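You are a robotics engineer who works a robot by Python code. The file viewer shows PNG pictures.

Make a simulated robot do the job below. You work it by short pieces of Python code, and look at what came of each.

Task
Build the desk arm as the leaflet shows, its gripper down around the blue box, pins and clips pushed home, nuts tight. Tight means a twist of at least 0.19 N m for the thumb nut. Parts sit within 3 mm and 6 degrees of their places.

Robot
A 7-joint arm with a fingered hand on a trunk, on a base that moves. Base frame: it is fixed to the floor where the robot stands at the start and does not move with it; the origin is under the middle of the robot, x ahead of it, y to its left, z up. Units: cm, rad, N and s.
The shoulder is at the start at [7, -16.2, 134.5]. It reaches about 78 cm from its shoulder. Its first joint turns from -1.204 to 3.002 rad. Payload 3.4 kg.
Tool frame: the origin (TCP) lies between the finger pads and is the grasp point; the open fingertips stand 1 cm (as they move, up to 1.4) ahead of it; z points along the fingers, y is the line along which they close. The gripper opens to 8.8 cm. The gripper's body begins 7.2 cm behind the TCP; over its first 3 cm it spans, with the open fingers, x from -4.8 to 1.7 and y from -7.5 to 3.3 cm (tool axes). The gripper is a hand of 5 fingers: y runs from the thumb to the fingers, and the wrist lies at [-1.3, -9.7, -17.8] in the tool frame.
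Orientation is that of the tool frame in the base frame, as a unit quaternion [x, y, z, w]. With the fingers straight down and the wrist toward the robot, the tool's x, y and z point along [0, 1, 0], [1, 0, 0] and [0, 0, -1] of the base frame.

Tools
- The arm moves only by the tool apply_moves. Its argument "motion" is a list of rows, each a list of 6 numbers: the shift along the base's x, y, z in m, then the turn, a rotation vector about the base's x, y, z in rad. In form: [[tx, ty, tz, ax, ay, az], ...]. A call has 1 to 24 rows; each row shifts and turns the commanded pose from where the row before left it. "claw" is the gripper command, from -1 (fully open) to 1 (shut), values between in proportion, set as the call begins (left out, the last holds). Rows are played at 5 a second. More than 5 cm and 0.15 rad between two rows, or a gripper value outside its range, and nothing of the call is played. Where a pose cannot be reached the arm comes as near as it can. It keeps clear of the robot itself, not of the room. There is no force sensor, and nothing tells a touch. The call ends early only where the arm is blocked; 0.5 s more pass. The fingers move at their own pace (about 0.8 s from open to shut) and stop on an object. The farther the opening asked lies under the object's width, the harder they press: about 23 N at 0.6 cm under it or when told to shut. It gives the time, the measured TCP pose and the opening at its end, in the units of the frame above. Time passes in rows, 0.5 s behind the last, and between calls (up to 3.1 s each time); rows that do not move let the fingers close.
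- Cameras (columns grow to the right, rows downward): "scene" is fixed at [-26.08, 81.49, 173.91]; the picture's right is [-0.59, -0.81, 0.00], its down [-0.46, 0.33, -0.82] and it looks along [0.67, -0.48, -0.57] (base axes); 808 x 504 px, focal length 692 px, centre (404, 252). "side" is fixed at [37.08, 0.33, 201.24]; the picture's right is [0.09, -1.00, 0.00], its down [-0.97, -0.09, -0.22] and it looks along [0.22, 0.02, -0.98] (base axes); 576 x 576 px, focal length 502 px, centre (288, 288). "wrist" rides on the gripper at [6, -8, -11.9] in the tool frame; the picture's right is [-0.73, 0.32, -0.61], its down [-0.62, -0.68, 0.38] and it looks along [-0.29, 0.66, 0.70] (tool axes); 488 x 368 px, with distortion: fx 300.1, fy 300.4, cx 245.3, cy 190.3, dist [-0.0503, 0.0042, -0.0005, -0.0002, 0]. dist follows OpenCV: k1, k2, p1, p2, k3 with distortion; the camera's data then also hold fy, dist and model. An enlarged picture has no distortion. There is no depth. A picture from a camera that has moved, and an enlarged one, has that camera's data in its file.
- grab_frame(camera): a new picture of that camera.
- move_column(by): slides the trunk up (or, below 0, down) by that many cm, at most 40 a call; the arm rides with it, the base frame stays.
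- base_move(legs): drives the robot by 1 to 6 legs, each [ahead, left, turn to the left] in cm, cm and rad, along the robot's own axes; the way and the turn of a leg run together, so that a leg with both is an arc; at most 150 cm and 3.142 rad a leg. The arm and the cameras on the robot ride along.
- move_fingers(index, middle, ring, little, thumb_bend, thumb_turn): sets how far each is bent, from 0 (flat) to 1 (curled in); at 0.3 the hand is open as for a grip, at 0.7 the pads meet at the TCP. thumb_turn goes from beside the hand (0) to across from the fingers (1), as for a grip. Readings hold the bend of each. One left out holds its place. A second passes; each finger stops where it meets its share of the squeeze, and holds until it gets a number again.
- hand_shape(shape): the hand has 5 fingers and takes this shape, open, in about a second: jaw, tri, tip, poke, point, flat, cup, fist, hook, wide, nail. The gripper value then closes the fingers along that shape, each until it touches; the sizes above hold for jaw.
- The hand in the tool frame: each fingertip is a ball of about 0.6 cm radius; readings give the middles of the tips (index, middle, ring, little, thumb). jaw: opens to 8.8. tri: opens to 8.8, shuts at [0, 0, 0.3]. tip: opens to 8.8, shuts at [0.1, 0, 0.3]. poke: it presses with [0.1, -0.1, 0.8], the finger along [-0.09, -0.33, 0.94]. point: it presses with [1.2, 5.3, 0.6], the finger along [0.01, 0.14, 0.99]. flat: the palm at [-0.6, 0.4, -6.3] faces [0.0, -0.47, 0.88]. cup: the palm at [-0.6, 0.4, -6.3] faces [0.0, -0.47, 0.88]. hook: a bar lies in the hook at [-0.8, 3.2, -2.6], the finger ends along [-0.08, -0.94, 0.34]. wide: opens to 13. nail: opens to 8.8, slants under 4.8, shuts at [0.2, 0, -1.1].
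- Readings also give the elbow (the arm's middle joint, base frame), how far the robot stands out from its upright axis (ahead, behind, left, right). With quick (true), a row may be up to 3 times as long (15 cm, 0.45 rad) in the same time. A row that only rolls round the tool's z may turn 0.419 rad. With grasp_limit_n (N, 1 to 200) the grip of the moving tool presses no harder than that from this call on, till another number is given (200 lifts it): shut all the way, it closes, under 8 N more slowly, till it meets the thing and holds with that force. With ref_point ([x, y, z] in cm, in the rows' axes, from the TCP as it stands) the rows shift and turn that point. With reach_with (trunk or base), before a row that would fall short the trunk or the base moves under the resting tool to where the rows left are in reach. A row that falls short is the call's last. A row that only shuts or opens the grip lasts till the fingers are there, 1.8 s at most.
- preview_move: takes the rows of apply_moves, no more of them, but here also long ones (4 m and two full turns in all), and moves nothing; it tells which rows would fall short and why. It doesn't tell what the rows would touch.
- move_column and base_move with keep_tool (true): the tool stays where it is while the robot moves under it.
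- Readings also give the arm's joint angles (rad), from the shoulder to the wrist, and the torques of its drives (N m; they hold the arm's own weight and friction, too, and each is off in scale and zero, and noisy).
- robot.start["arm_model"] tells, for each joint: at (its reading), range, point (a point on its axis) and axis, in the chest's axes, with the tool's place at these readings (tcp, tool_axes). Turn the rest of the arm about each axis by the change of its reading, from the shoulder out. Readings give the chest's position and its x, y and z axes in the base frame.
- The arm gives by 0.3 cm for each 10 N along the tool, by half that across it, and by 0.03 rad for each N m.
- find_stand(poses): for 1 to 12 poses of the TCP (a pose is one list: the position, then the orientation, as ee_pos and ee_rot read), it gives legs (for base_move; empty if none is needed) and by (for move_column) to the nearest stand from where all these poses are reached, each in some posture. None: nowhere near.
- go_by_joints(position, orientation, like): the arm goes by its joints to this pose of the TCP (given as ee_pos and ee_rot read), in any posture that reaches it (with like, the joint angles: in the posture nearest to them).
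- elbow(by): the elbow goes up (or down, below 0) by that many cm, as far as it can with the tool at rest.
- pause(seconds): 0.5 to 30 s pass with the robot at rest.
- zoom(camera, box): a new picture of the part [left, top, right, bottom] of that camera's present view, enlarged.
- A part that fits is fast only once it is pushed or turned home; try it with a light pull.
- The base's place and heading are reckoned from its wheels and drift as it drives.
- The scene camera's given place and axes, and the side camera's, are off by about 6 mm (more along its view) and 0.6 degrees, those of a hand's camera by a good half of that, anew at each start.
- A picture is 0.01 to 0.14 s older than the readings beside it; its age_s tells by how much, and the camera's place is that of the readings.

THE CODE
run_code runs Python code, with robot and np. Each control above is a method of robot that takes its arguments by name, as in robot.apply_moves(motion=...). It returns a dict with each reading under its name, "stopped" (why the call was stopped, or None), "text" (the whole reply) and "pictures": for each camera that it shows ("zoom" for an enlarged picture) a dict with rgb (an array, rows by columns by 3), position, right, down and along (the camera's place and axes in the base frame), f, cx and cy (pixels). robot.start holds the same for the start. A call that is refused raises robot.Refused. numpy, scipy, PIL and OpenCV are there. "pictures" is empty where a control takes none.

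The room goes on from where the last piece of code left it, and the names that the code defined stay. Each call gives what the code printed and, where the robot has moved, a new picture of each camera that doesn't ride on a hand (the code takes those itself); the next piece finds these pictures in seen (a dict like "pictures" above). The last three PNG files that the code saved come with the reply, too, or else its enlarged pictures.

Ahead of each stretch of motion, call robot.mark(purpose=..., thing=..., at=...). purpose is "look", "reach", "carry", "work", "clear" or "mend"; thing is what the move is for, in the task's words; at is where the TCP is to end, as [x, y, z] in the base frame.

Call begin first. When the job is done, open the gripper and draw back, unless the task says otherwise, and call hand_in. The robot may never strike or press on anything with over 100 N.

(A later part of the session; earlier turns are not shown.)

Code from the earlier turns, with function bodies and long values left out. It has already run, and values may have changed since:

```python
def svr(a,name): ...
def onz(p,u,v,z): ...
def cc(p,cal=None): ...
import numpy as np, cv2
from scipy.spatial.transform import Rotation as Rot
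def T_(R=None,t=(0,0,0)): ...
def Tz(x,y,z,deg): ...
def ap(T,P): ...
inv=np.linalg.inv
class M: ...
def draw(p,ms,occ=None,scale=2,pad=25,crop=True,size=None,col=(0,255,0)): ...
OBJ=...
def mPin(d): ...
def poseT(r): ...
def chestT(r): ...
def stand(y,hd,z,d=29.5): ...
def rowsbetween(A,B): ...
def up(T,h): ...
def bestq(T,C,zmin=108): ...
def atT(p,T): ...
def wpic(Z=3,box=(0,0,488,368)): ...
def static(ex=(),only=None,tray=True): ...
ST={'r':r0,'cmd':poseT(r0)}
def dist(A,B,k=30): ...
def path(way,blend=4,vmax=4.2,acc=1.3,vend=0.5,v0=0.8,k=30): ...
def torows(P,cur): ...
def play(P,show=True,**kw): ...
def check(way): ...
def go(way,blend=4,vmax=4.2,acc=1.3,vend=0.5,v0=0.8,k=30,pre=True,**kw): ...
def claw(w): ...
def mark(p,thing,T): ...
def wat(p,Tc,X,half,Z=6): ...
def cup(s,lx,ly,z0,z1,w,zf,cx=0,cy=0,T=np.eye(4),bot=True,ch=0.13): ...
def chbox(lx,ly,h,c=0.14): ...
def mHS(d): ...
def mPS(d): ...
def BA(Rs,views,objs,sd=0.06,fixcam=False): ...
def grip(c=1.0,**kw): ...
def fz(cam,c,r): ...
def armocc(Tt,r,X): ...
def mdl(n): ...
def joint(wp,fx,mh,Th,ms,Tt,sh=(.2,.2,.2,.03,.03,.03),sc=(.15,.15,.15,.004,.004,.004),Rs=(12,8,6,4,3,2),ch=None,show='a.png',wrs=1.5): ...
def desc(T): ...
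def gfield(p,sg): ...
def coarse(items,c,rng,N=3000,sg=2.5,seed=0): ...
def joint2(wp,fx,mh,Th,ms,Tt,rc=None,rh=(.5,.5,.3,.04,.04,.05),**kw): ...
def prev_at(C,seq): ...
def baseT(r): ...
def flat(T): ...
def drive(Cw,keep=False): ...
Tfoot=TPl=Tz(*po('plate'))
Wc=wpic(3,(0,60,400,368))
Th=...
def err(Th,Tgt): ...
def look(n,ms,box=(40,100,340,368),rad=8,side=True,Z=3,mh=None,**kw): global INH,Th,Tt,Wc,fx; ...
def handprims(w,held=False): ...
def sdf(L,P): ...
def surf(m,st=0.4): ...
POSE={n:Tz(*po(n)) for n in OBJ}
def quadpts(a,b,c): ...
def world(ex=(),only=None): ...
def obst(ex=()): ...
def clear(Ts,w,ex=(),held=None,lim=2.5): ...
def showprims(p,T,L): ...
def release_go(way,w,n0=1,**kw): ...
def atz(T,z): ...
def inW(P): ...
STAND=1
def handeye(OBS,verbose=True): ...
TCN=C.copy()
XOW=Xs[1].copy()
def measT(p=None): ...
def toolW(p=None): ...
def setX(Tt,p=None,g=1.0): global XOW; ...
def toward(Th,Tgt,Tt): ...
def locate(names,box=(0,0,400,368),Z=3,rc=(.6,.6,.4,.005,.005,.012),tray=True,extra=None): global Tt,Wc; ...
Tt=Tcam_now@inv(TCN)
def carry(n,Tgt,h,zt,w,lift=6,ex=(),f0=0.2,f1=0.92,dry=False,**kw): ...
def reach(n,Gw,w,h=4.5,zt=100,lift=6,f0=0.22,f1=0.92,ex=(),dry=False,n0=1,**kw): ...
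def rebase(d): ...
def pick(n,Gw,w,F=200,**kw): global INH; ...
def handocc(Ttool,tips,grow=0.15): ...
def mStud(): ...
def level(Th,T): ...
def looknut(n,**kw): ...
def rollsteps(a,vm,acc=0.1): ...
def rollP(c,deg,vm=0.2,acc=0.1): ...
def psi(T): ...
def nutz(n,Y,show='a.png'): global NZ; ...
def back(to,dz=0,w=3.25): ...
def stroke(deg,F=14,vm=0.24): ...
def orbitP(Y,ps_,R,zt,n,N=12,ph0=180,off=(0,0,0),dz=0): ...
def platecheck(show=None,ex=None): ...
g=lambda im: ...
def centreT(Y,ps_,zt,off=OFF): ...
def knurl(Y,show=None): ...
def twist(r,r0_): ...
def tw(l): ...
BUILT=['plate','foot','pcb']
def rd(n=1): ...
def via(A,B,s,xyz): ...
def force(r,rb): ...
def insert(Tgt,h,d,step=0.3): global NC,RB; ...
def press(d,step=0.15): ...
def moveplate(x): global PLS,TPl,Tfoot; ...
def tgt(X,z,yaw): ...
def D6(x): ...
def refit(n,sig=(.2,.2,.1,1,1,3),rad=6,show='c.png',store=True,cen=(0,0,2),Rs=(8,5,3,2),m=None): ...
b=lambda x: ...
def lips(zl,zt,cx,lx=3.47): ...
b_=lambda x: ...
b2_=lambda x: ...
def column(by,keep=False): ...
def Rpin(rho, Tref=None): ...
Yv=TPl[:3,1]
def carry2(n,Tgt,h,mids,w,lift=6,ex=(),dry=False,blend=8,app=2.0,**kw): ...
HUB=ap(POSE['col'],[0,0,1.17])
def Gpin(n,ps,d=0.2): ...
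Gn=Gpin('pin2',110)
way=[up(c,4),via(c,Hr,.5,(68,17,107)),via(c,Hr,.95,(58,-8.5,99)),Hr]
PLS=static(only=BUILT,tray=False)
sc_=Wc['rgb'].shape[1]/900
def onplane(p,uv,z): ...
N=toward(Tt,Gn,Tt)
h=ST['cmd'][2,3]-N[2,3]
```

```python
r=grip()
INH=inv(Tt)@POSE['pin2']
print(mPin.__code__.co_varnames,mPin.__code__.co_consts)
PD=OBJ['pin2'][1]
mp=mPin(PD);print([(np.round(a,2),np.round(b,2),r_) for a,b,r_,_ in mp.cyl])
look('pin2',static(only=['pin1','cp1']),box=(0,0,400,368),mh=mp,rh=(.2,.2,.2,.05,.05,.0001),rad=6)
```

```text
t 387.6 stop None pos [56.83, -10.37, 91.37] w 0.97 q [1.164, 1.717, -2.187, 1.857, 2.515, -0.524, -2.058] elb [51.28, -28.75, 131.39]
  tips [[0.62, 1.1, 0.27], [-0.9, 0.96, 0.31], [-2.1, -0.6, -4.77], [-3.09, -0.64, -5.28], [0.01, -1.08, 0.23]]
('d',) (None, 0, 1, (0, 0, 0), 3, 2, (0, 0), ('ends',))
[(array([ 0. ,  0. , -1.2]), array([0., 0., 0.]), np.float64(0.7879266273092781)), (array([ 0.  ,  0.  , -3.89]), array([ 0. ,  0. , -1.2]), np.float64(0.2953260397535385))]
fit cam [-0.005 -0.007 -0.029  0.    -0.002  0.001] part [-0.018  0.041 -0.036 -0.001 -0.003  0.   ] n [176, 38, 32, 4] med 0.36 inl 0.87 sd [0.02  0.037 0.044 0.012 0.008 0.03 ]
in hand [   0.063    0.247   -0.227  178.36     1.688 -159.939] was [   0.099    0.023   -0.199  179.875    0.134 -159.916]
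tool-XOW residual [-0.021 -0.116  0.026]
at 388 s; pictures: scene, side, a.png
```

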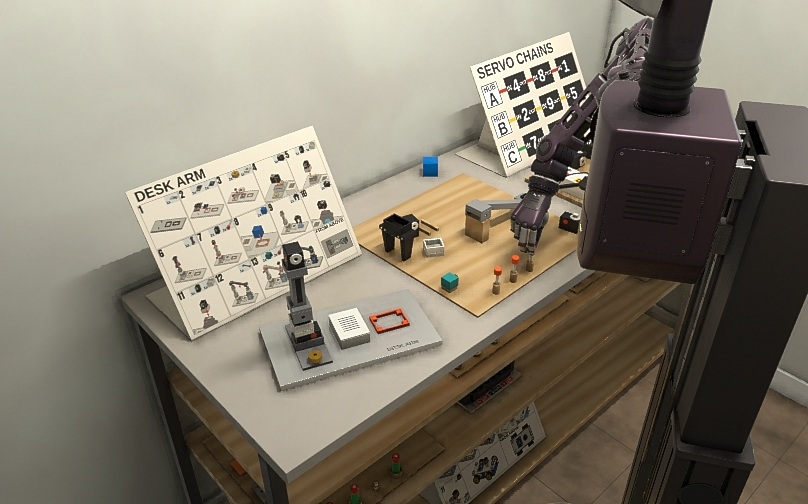

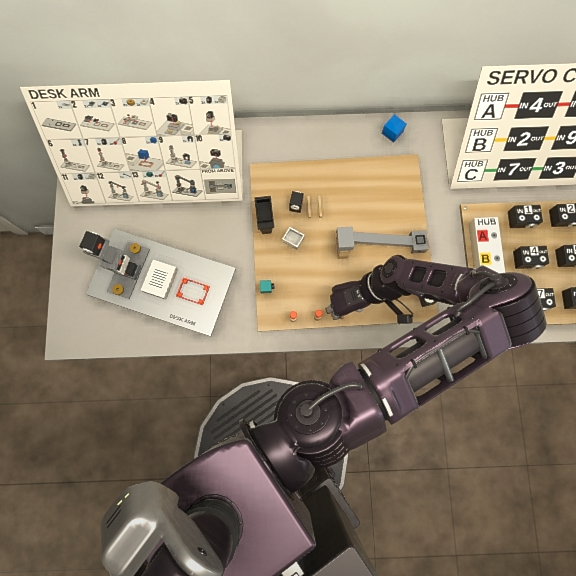

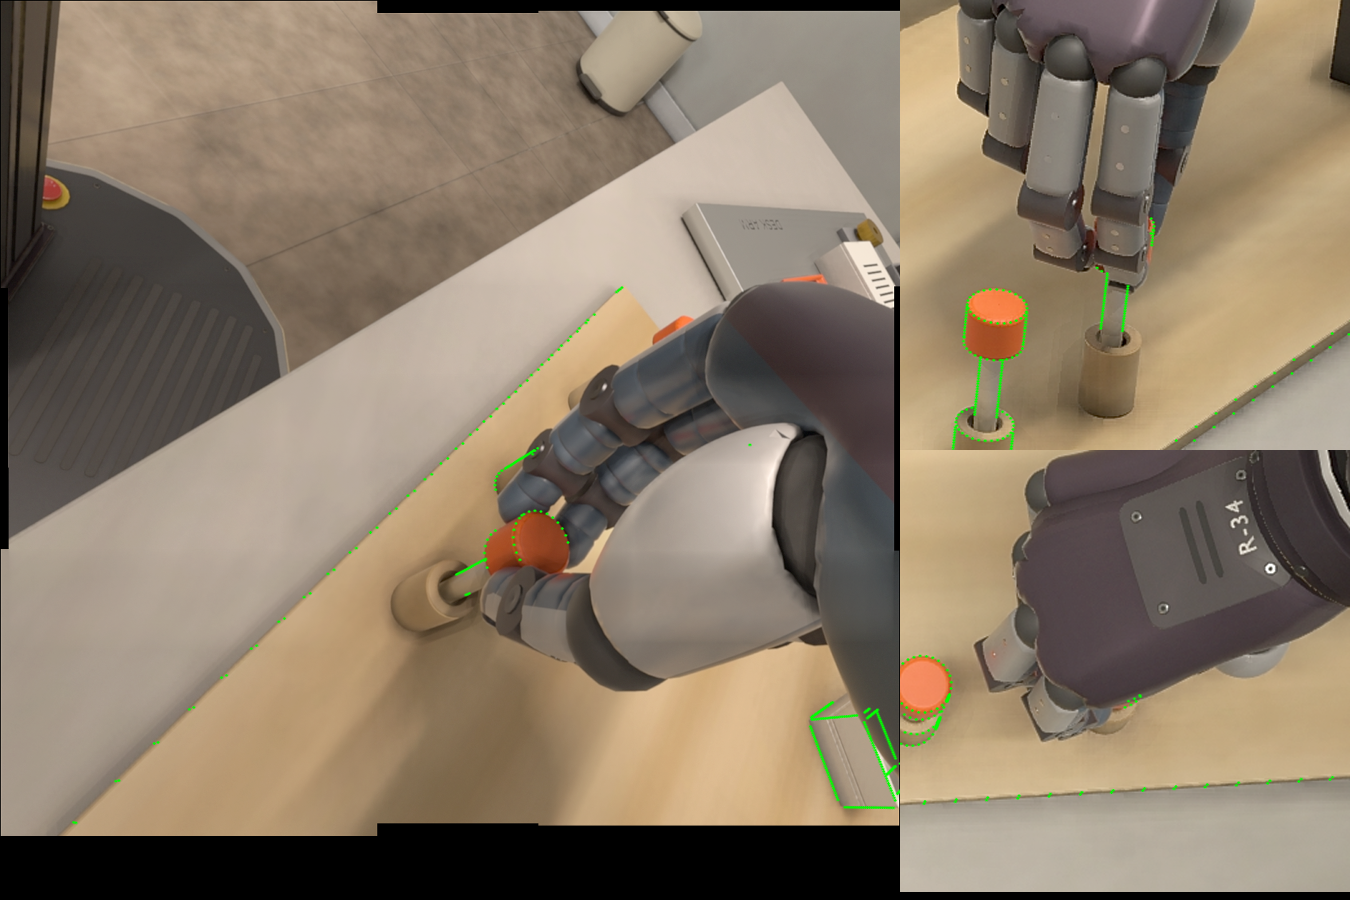

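```python
c=ST['cmd'];mark('carry','pin',XOW@T_(Rpin(-115),HUB-Yv*9))
go([up(c,6.5)],vmax=1.6,acc=.6,v0=.6,vend=.6)
def mPinL(L,ch=0.12):
    m=M();m.cylinder((0,0,-1.2),(0,0,0),0.788);m.cylinder((0,0,-L+ch),(0,0,-1.2),0.295,ends=(1,0));return m
look('pin2',static(only=['pin1','cp1']),box=(0,0,400,368),mh=mPinL(5.9),rh=(.2,.2,.2,.08,.08,.0001),rad=6)
p=cc(fz('scene',ap(Th,[0,0,-3]),4));svr(np.hstack([draw(p,mPinL(6,0).moved(Th),crop=False,size=800),cv2.resize(p['rgb'],(800,800),interpolation=cv2.INTER_CUBIC)]),'b.png')
print(ST['r']['fingertips'])
```

```text
preview: every row is in reach
t 389.2 stop None pos [56.82, -10.35, 97.9] w 0.89 q [1.094, 1.901, -1.915, 2.021, 2.295, -0.675, -1.784] elb [47.37, -30.91, 134.65]
  rows 6 meas-cmd [ 0.083 -0.127 -0.18 ] [ 0.     0.007 -0.   ]
fit cam [-0.008 -0.001 -0.028  0.    -0.001  0.   ] part [-0.003 -0.038  0.089  0.003 -0.003  0.   ] n [496, 86, 61, 8] med 0.23 inl 0.94 sd [0.016 0.029 0.036 0.006 0.005 0.03 ]
in hand [   0.095    0.265   -0.248  177.059    1.47  -159.983] was [   0.063    0.247   -0.227  178.36     1.688 -159.939]
tool-XOW residual [-0.04  -0.119  0.105]
[[0.69, 1.2, 0.21], [-0.74, 0.93, 0.33], [-2.04, -0.46, -5.42], [-3.11, -0.5, -5.91], [0.01, -1.08, 0.23]]
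at 389 s; pictures: scene, side, a.png, b.png
```

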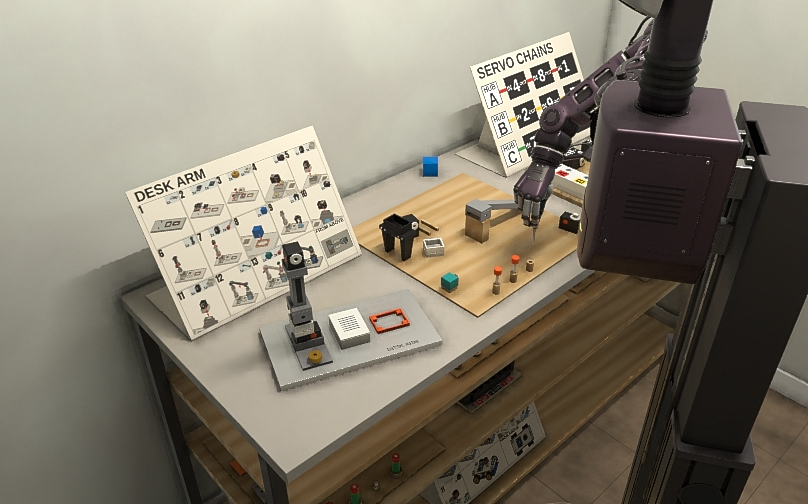

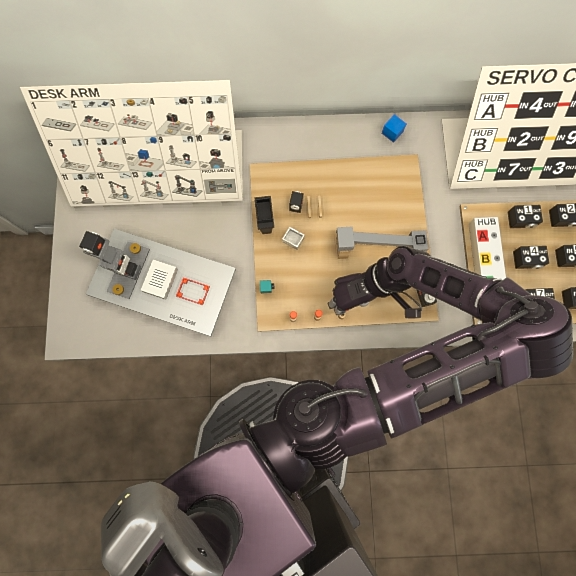

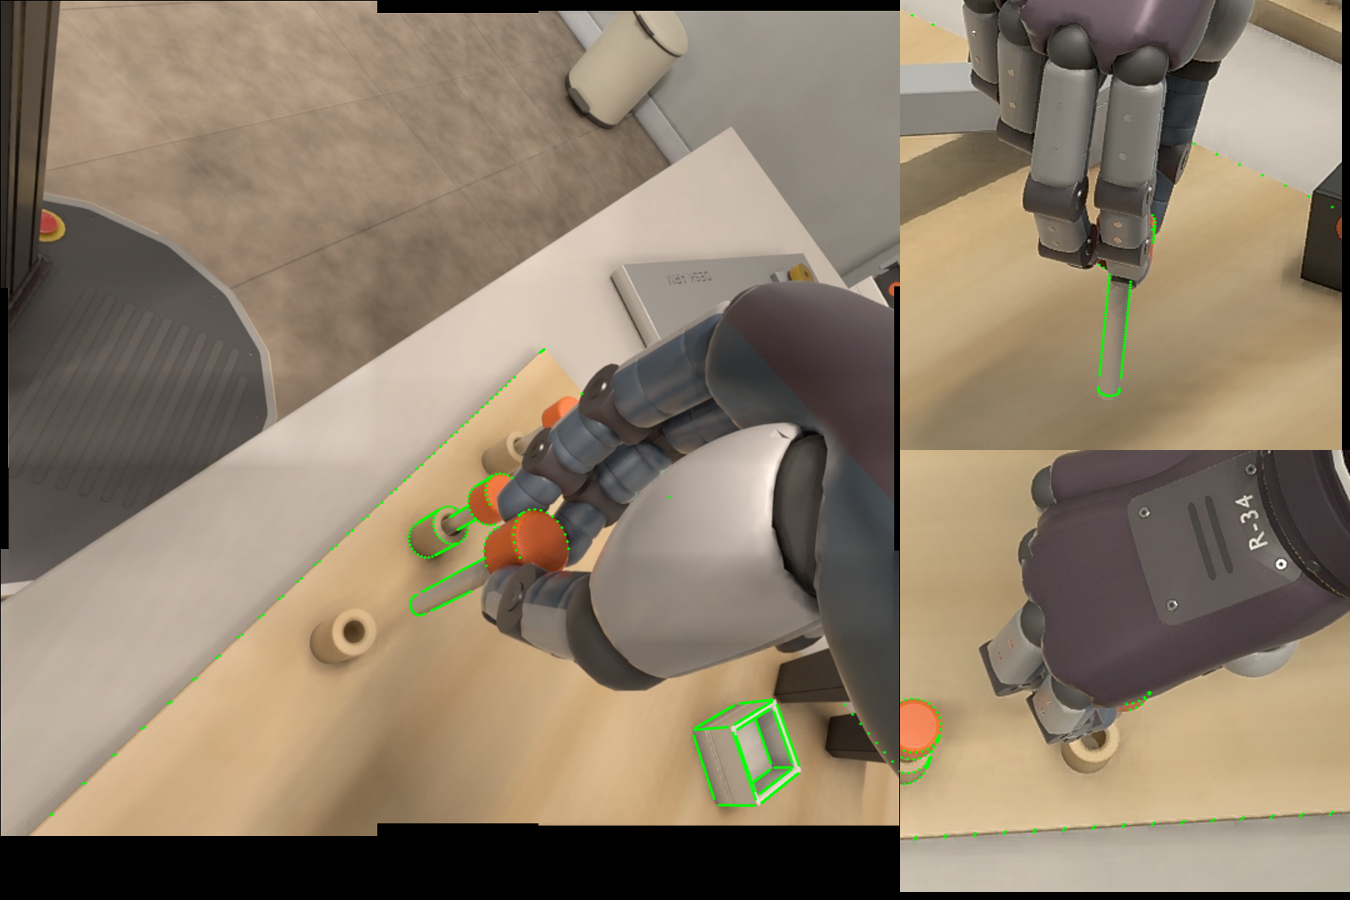

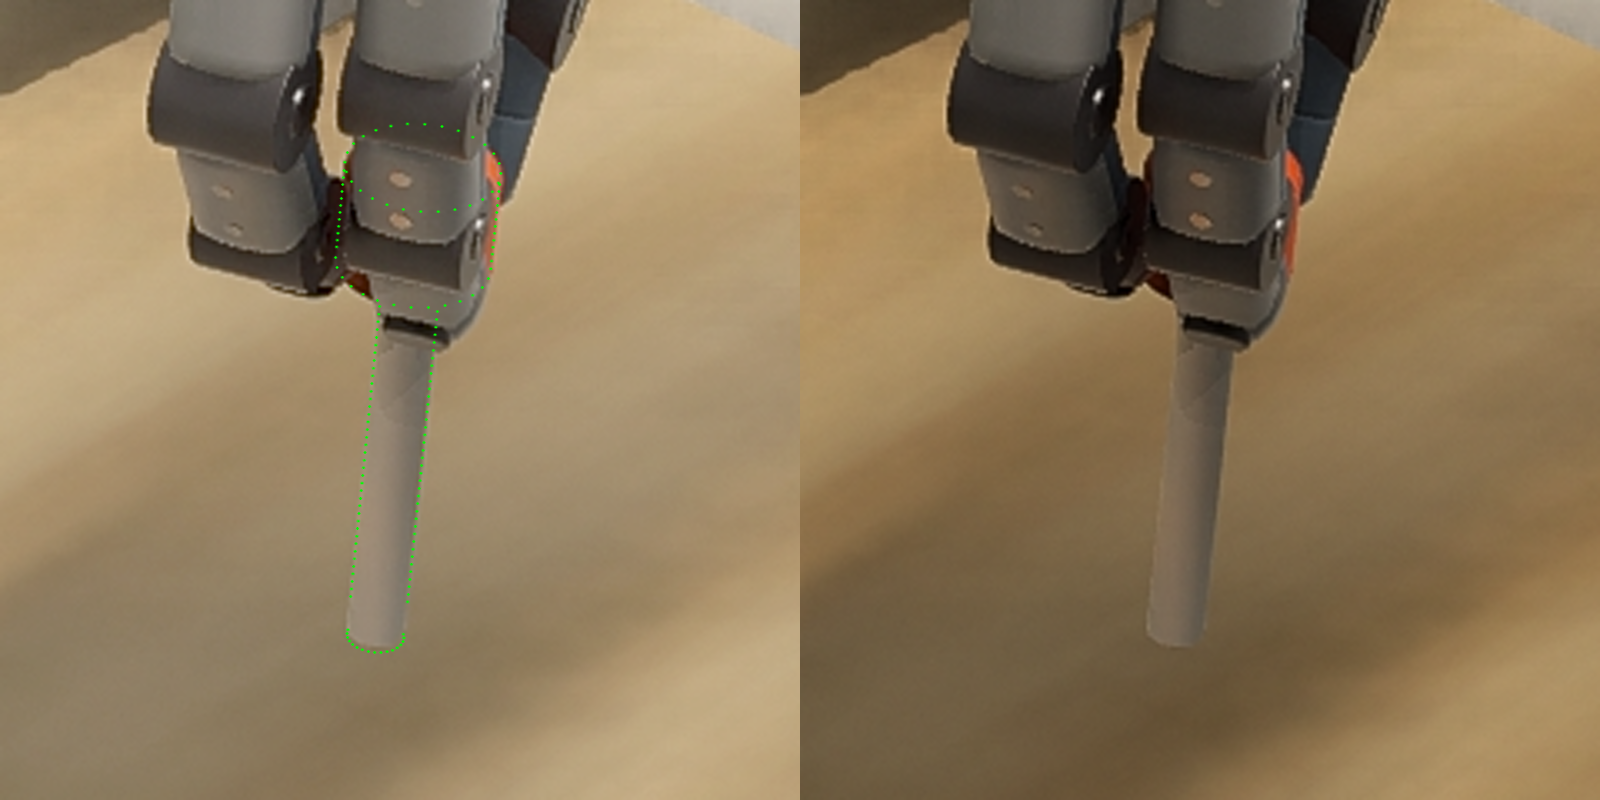

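```python
mp=mPinL(6.0,0.1);OBJ['pin2']=[lambda d:mPinL(6.0,0.1),None]+list(OBJ['pin2'][2:])
C=inv(XOW)@chestT(ST['r']);cw=inv(XOW)@ST['cmd']
from scipy.linalg import logm,expm
def sweep(C,C2,T,n=30):
    B0=flat(C);Lg=np.real(logm(inv(B0)@flat(C2)));return [B0@expm(Lg*s)@inv(B0)@T for s in np.linspace(0,1,n)]
CP=stand(38,25,132.8,40)
S=sweep(C,CP,cw,60);clear(S,1.0,['pin2'],held=mp.moved(INH),lim=4);L=S[-1];print(desc(L))
def pinT(depth,Tf,rho):
    # pin pose (origin head top, z out toward -Y) with its head's underside `depth` short of the cheek; Tf: frame at the hole centre with plate-like axes
    R=Rpin(rho,Tf)@INH[:3,:3];zt=-Tf[:3,1];a=np.cross(R[:,2],zt);R=Rot.from_rotvec(a/np.linalg.norm(a)*np.arcsin(np.linalg.norm(a))).as_matrix()@R
    return T_(R,Tf[:3,3]+zt*(2.34+1.2+depth))
def holeT(n,p):
    T=POSE[n]@T_(None,p)
    return T if T[:3,0]@TPl[:3,0]>0 else T@Tz(0,0,0,180)
Hf=holeT('col',(0,0,1.17))
for rho in (-105,-115,-125):
    A=pinT(0,Hf,rho)@inv(INH);B=pinT(4.8+2.0,Hf,rho)@inv(INH);B2=pinT(4.8+4.5,Hf,rho)@inv(INH)
    for mid in ((47,28,99),(50,28,99)):
        way=[via(L,B2,.55,mid),B2,B,A];print(rho,mid,prev_at(CP,way)[:200])
    clear(path([L]+way[:-1],5,4,1.2,.5),1.0,['pin2'],held=mp.moved(INH),lim=4)
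    print('  cam z',(A@TCN)[2,3],bestq(A,CP,100)[:2],bestq(B,CP,100)[:2])
```

```text
clearance {'pin1': (2.41, 8)} of 60
[  36.775   14.225   98.255 -179.947    0.267 -174.716]
-105 (47, 28, 99) every row is in reach
-105 (50, 28, 99) every row is in reach
clearance {'ps2': (2.7, 14), 'cp2': (2.98, 14), 'col': (2.1, 14)} of 15
  cam z 92.06642693265921 (np.float64(0.6873741231797732), array([-0.052,  0.286, -0.255,  1.669, -0.787, -0.295, -0.692])) (np.float64(0.3958064879709582), array([-0.188,  0.271, -0.359,  1.823,  2.131,  0.418,  2.606]))
-115 (47, 28, 99) every row is in reach
-115 (50, 28, 99) every row is in reach
clearance {'ps2': (2.7, 14), 'cp2': (2.98, 14), 'col': (2.1, 14)} of 15
  cam z 93.78330518270741 (np.float64(0.7925607213088319), array([ 0.048,  0.473, -0.504,  1.721, -0.68 , -0.578, -0.703])) (np.float64(0.6388762667542138), array([-0.129,  0.35 , -0.463,  1.874, -0.788, -0.619, -0.799]))
-125 (47, 28, 99) every row is in reach
-125 (50, 28, 99) every row is in reach
clearance {'ps2': (2.7, 14), 'cp2': (2.98, 14), 'col': (2.1, 14)} of 15
  cam z 95.54356822512769 (np.float64(0.7534183880889942), array([ 0.031,  0.374, -0.395,  1.755, -0.456, -0.66 , -1.16 ])) (np.float64(0.604573640265494), array([-0.084,  0.361, -0.506,  1.909, -0.642, -0.783, -1.039]))
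at 389 s; pictures: scene, side
```

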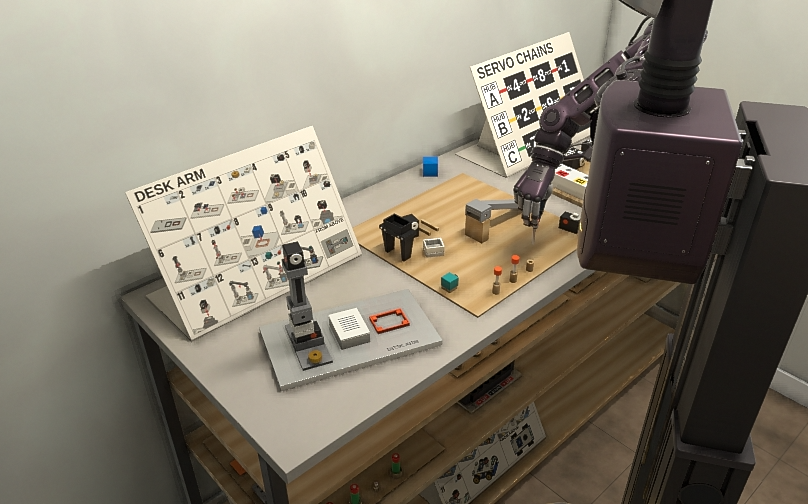

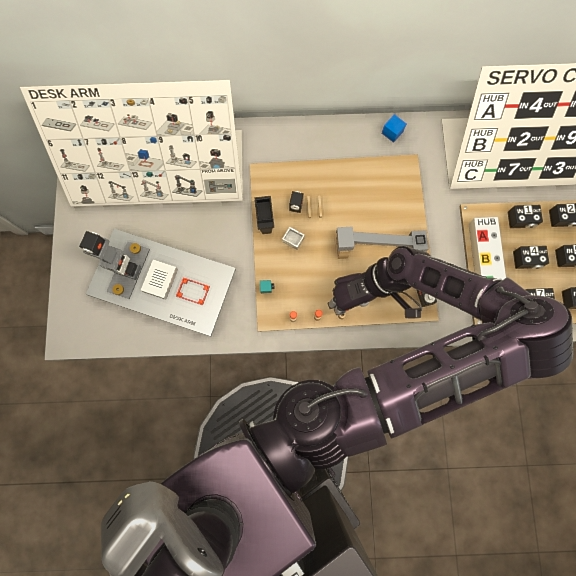

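```python
r=drive(CP);STAND+=1
rebase(np.array(rowsbetween(ST['cmd'],poseT(r)))-np.array([0.00083,-0.00127,-0.0018,0,0.003,0])) if False else None
print(desc(toolW()))
Wc=wpic(2,(0,0,488,368));svr(draw(Wc,static(only=BUILT+['pin0','pin1','cam']),crop=False,size=1000),'a.png')
Th=toolW()@INH
svr(np.hstack([draw(cc(fz(k,ap(Th,[0,0,-3]),8)),mp.moved(Th),crop=False,size=700) for k in ('scene','side')]),'b.png')
```

```text
leg [5.2624094897193805, 36.42888492600679, -0.25801184429620333]
t 392.0 stop None pos [36.92, 13.87, 97.99] w 0.88 q [1.094, 1.901, -1.916, 2.023, 2.293, -0.67, -1.784] elb [22.33, -3.95, 134.63]
[3.36, 38.14, 0.426] [3.39, 38.09, 132.09]
meas-cmd [np.float64(0.002870664451944407), np.float64(-0.0016727991198394144), np.float64(-0.0009036360209000805), np.float64(-9.051836247927885e-05), np.float64(0.0033590530293984813), np.float64(0.002867228683805514)]
[  36.883   13.871   98.153 -179.949    0.086 -174.464]
at 392 s; pictures: scene, side, a.png, b.png
```

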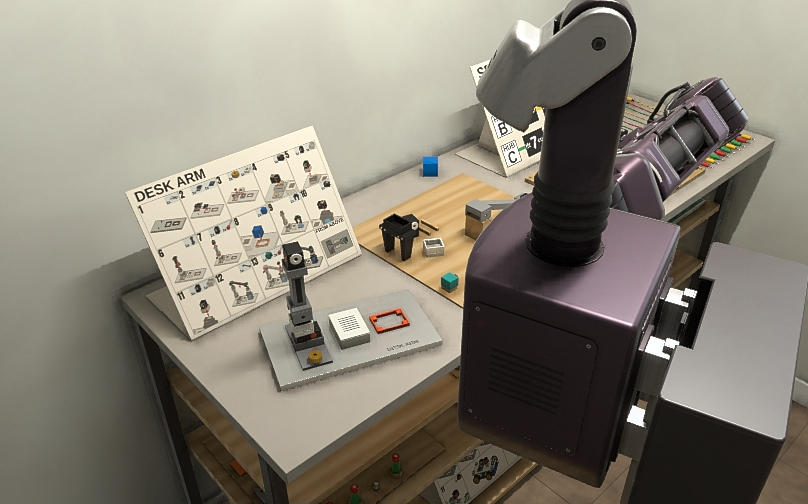

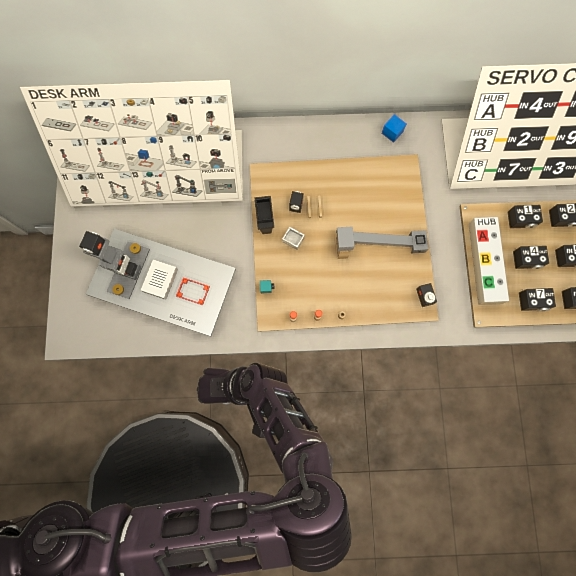

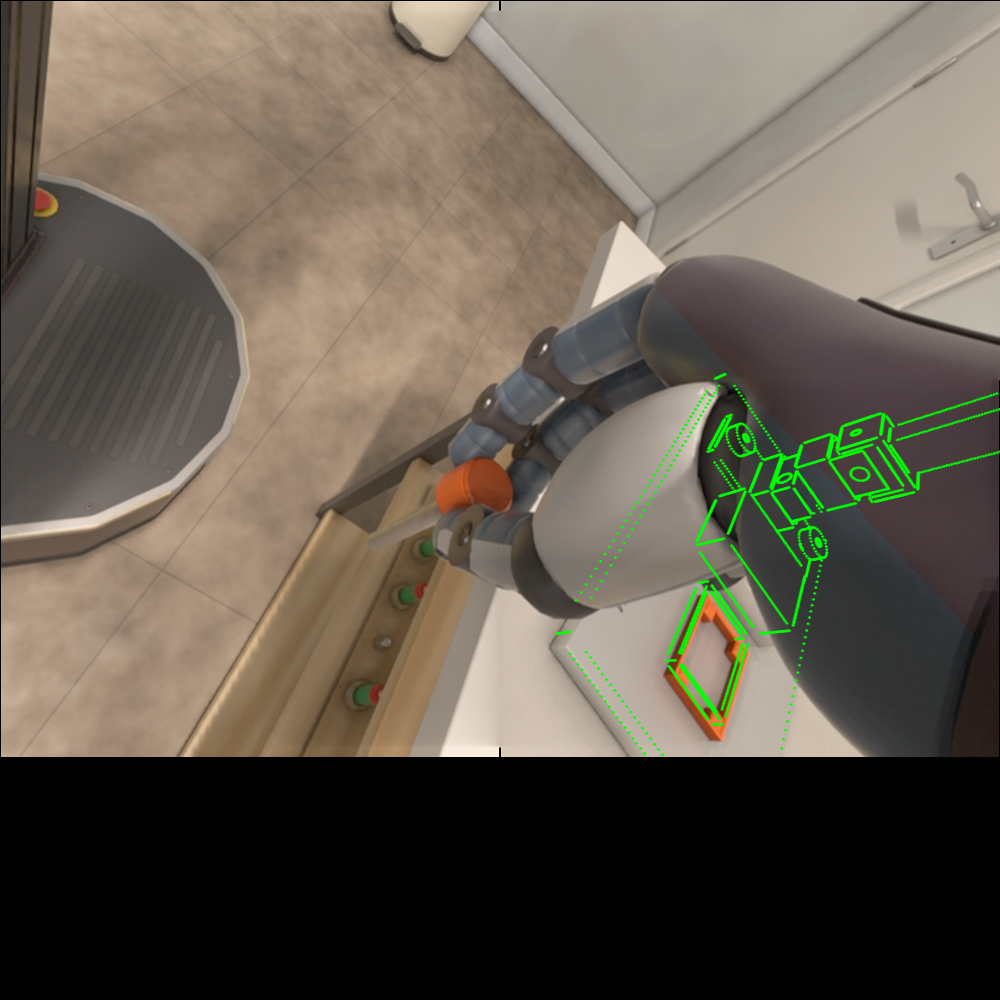

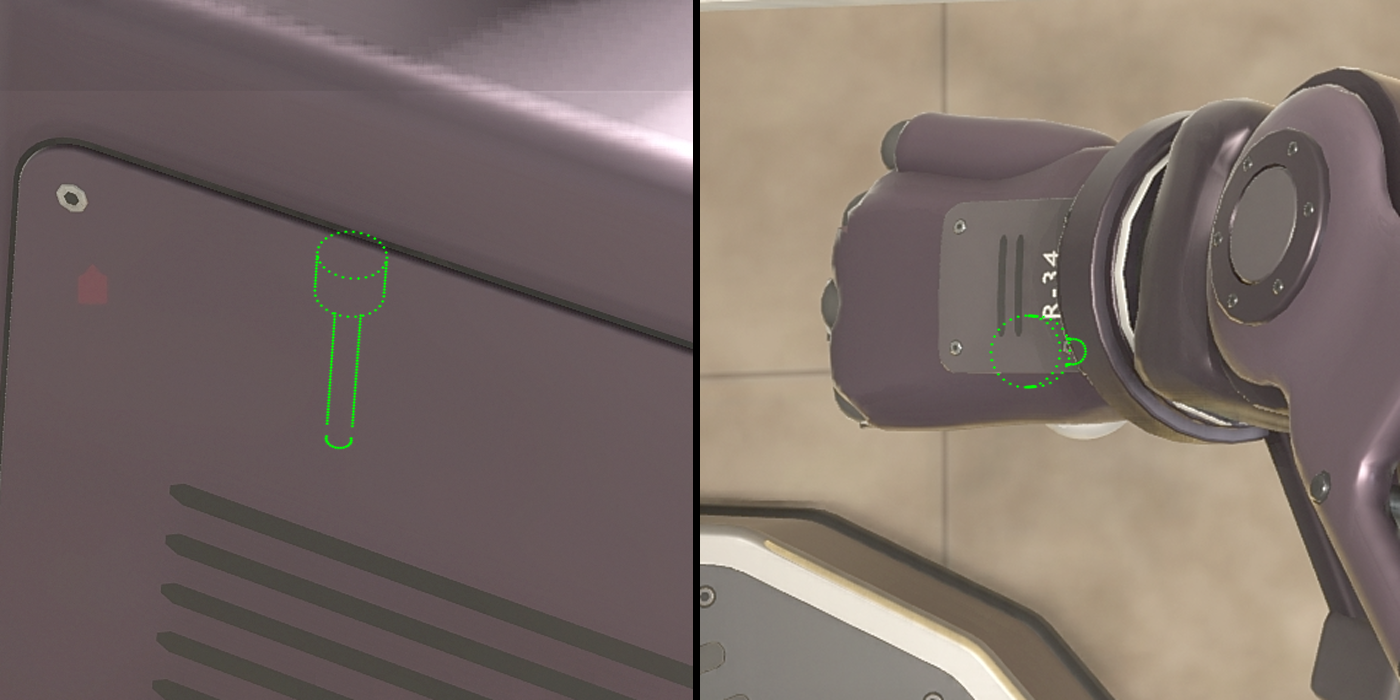

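```python
RHO=-115
B=XOW@pinT(4.8+2.6,Hf,RHO)@inv(INH);B2=XOW@pinT(4.8+5.5,Hf,RHO)@inv(INH);c=ST['cmd']
way=[via(c,B2,.55,(47,29,99)),B2,B]
go(way,blend=8,vmax=4.0,acc=1.1,vend=.5)
Wc=wpic(3,(0,0,400,368));Tt=toolW(Wc)
svr(draw(Wc,M().add(PLS).add(mp,Tt@INH),crop=False,size=1000),'a.png')
Th=Tt@INH
svr(np.hstack([draw(cc(fz(k,ap(Th,[0,0,-5]),8)),M().add(PLS).add(mp,Th),crop=False,size=700) for k in ('scene','side')]),'b.png')
```

```text
preview: every row is in reach
t 395.9 stop None pos [53.76, 43.15, 95.14] w 0.79 q [0.665, 0.75, -1.651, 1.895, -0.703, -1.299, -0.012] elb [37.84, 15.39, 112.69]
  rows 16 meas-cmd [ 0.36  -0.235 -0.137] [-0.001  0.006 -0.004]
at 396 s; pictures: scene, side, a.png, b.png
```

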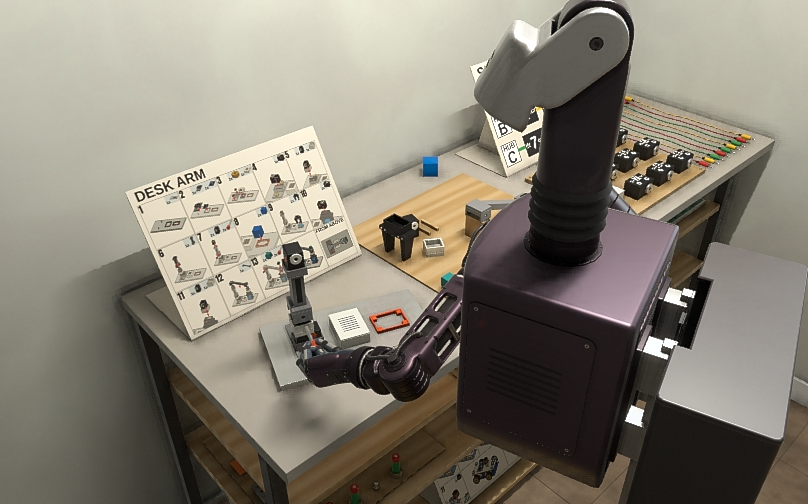

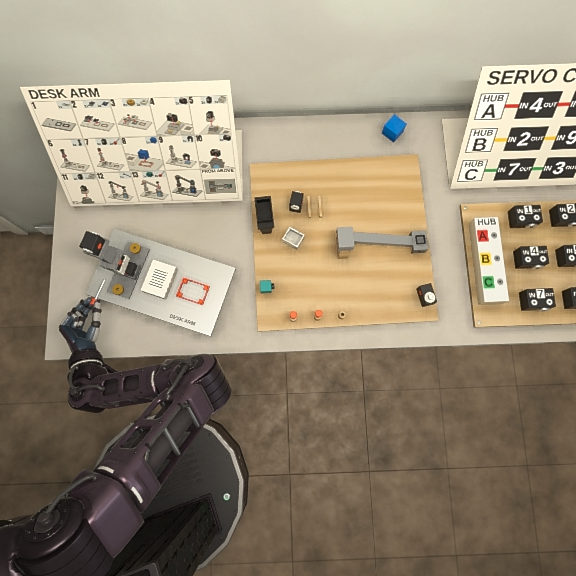

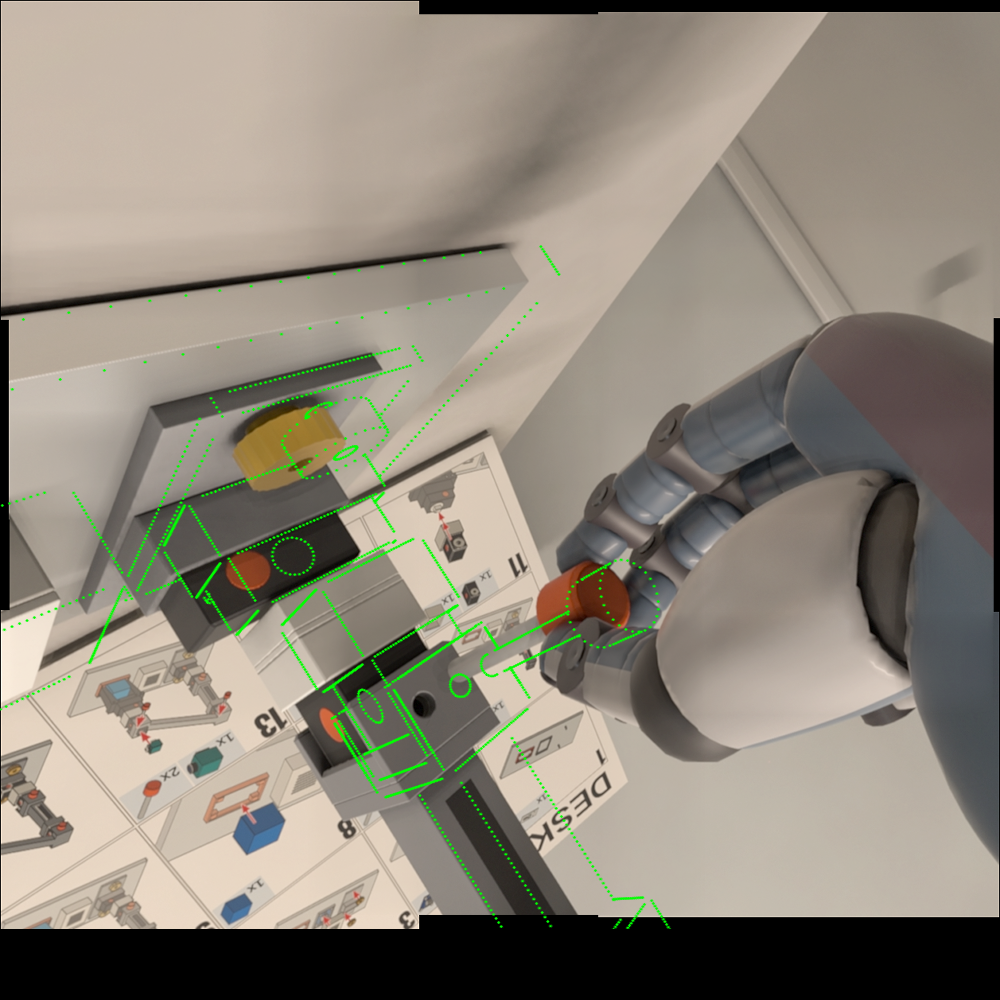

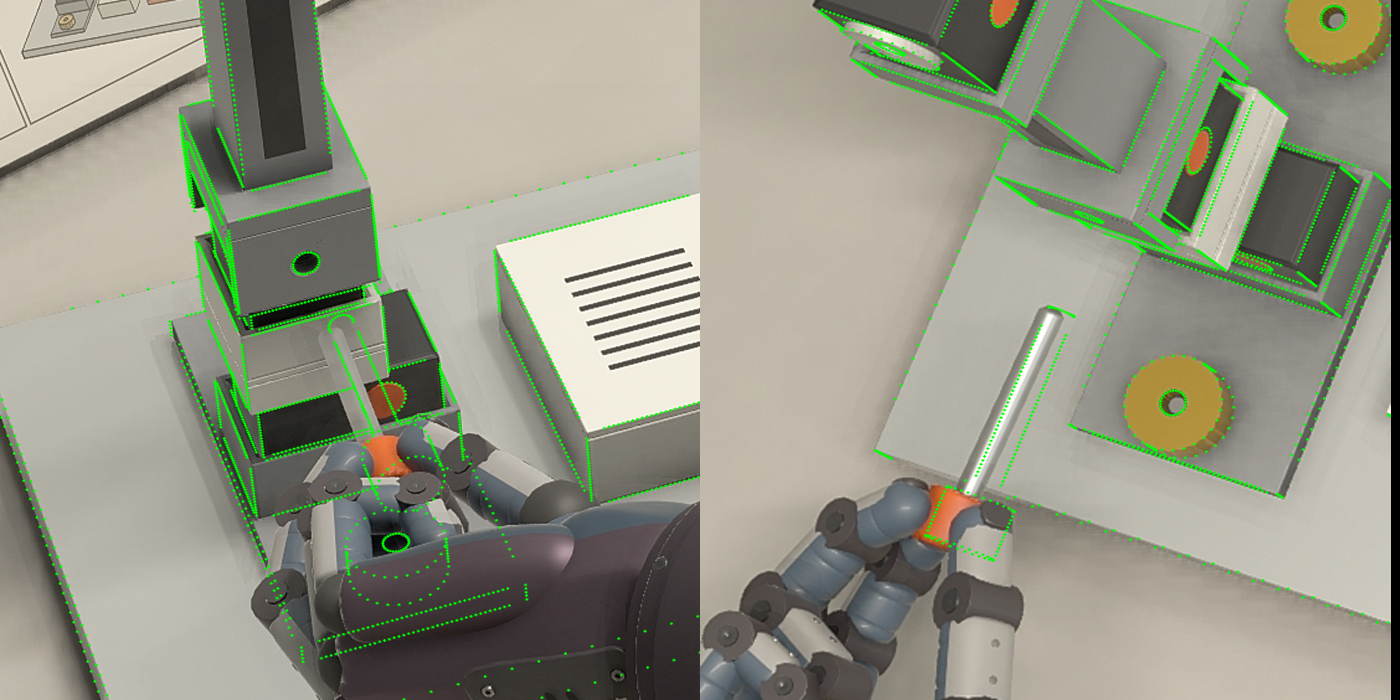

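```python
def pinerr(Th,Hf):
    Hi=inv(Hf);tip=ap(Hi@Th,[0,0,-6.0]);head=ap(Hi@Th,[0,0,0]);ax=(tip-head)/6
    print('tip (X,Y,Z)',tip.round(3),'head',head.round(3),'lean X,Z deg',np.degrees(ax[[0,2]]).round(2),'gap to home',round(-(head[1]+3.54),3));return tip,head
look('pin2',PLS,box=(0,0,400,368),mh=mp,rc=(.6,.6,.4,.006,.006,.015),rh=(.2,.2,.2,.08,.08,.0001),rad=8)
pinerr(Th,Hf);print(desc(Tt),desc(toolW(Wc)))
```

```text
fit cam [-0.    -0.002  0.023  0.001  0.002 -0.   ] part [ 0.035  0.127 -0.009 -0.001 -0.002 -0.028] n [1250, 82, 44, 89] med 0.38 inl 0.80 sd [0.02  0.019 0.021 0.029 0.009 0.004]
in hand [   0.166    0.364   -0.263  175.429    0.668 -163.655] was [   0.095    0.265   -0.248  177.059    1.47  -159.983]
tool-XOW residual [ 0.048  0.391 -0.071]
tip (X,Y,Z) [-0.081 -4.595 -0.375] head [ -0.265 -10.592  -0.308] lean X,Z deg [ 1.76 -0.64] gap to home 7.052
[  53.456   43.668   95.205  -94.463   65.125 -104.897] [  53.408   43.277   95.276  -94.485   64.932 -105.   ]
at 396 s; pictures: a.png
```

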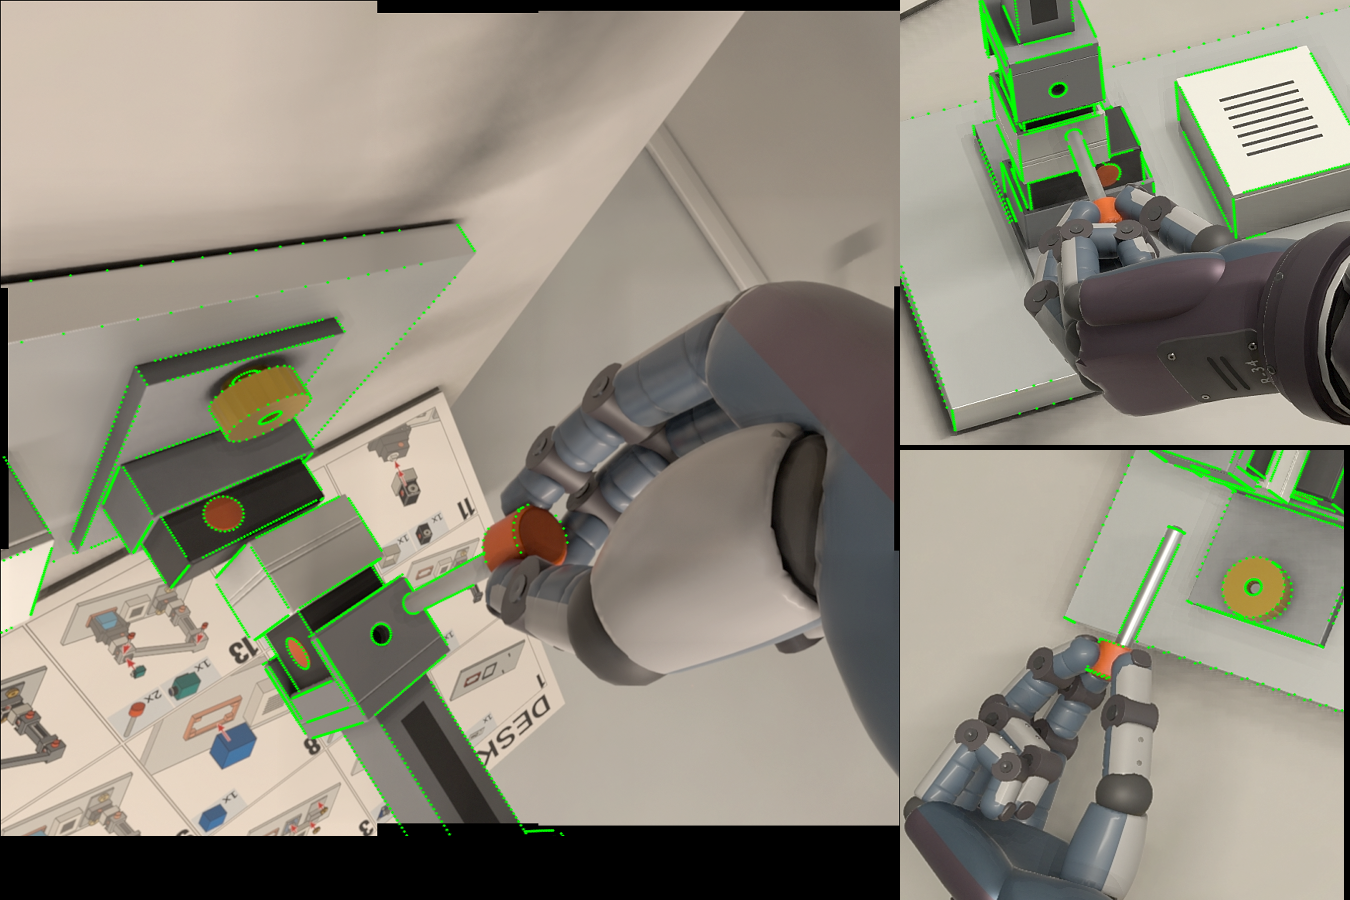

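```python
setX(Tt,Wc);print(ST['r']['fingertips'])
def pinGoal(Th,Hf,depth,dx=0,dz=0):
    zt=-Hf[:3,1];a=np.cross(Th[:3,2],zt);R=Rot.from_rotvec(a/np.linalg.norm(a)*np.arcsin(np.linalg.norm(a))).as_matrix()@Th[:3,:3]
    return T_(R,Hf[:3,3]+zt*(3.54+depth)+Hf[:3,0]*dx+Hf[:3,2]*dz)
N=toward(Th,pinGoal(Th,Hf,4.8+0.35),Tt);Nend=toward(Th,pinGoal(Th,Hf,-0.8),Tt)
if check([N,Nend]):
    mark('work','pin',toward(Th,pinGoal(Th,Hf,0),Tt))
    N0=toward(Th,pinGoal(Th,Hf,4.8+1.2),Tt)
    go([N0,N],blend=.6,vmax=.7,acc=.4,vend=.3,v0=.5)
    look('pin2',PLS,box=(0,0,400,368),mh=mp,rh=(.1,.1,.1,.04,.04,.0001),rad=8);pinerr(Th,Hf);print(ST['r']['fingertips'])
```

```text
[[0.72, 1.29, 0.26], [-0.87, 0.8, 0.22], [-2.13, -0.24, -5.48], [-3.11, -0.5, -5.91], [-0.05, -0.79, 0.17]]
preview: every row is in reach
preview: every row is in reach
t 397.1 stop None pos [55.45, 42.29, 95.34] w 0.79 q [0.635, 0.796, -1.578, 1.876, -0.728, -1.19, -0.028] elb [37.47, 13.73, 113.24]
  rows 4 meas-cmd [ 0.265 -0.381 -0.252] [-0.005  0.003 -0.001]
fit cam [ 0.005 -0.015  0.004  0.001  0.001  0.002] part [ 0.007  0.018  0.015  0.001  0.002 -0.001] n [1265, 79, 47, 95] med 0.39 inl 0.79 sd [0.016 0.018 0.021 0.029 0.008 0.004]
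in hand [   0.165    0.37    -0.261  175.359    0.593 -165.768] was [   0.166    0.364   -0.263  175.429    0.668 -163.655]
tool-XOW residual [0.021 0.014 0.071]
tip (X,Y,Z) [ 0.046 -2.762  0.01 ] head [ 0.052 -8.762 -0.018] lean X,Z deg [-0.05  0.27] gap to home 5.222
[[0.72, 1.29, 0.26], [-0.84, 0.78, 0.31], [-2.13, -0.24, -5.48], [-3.11, -0.5, -5.91], [-0.05, -0.79, 0.17]]
at 397 s; pictures: scene, side, a.png
```

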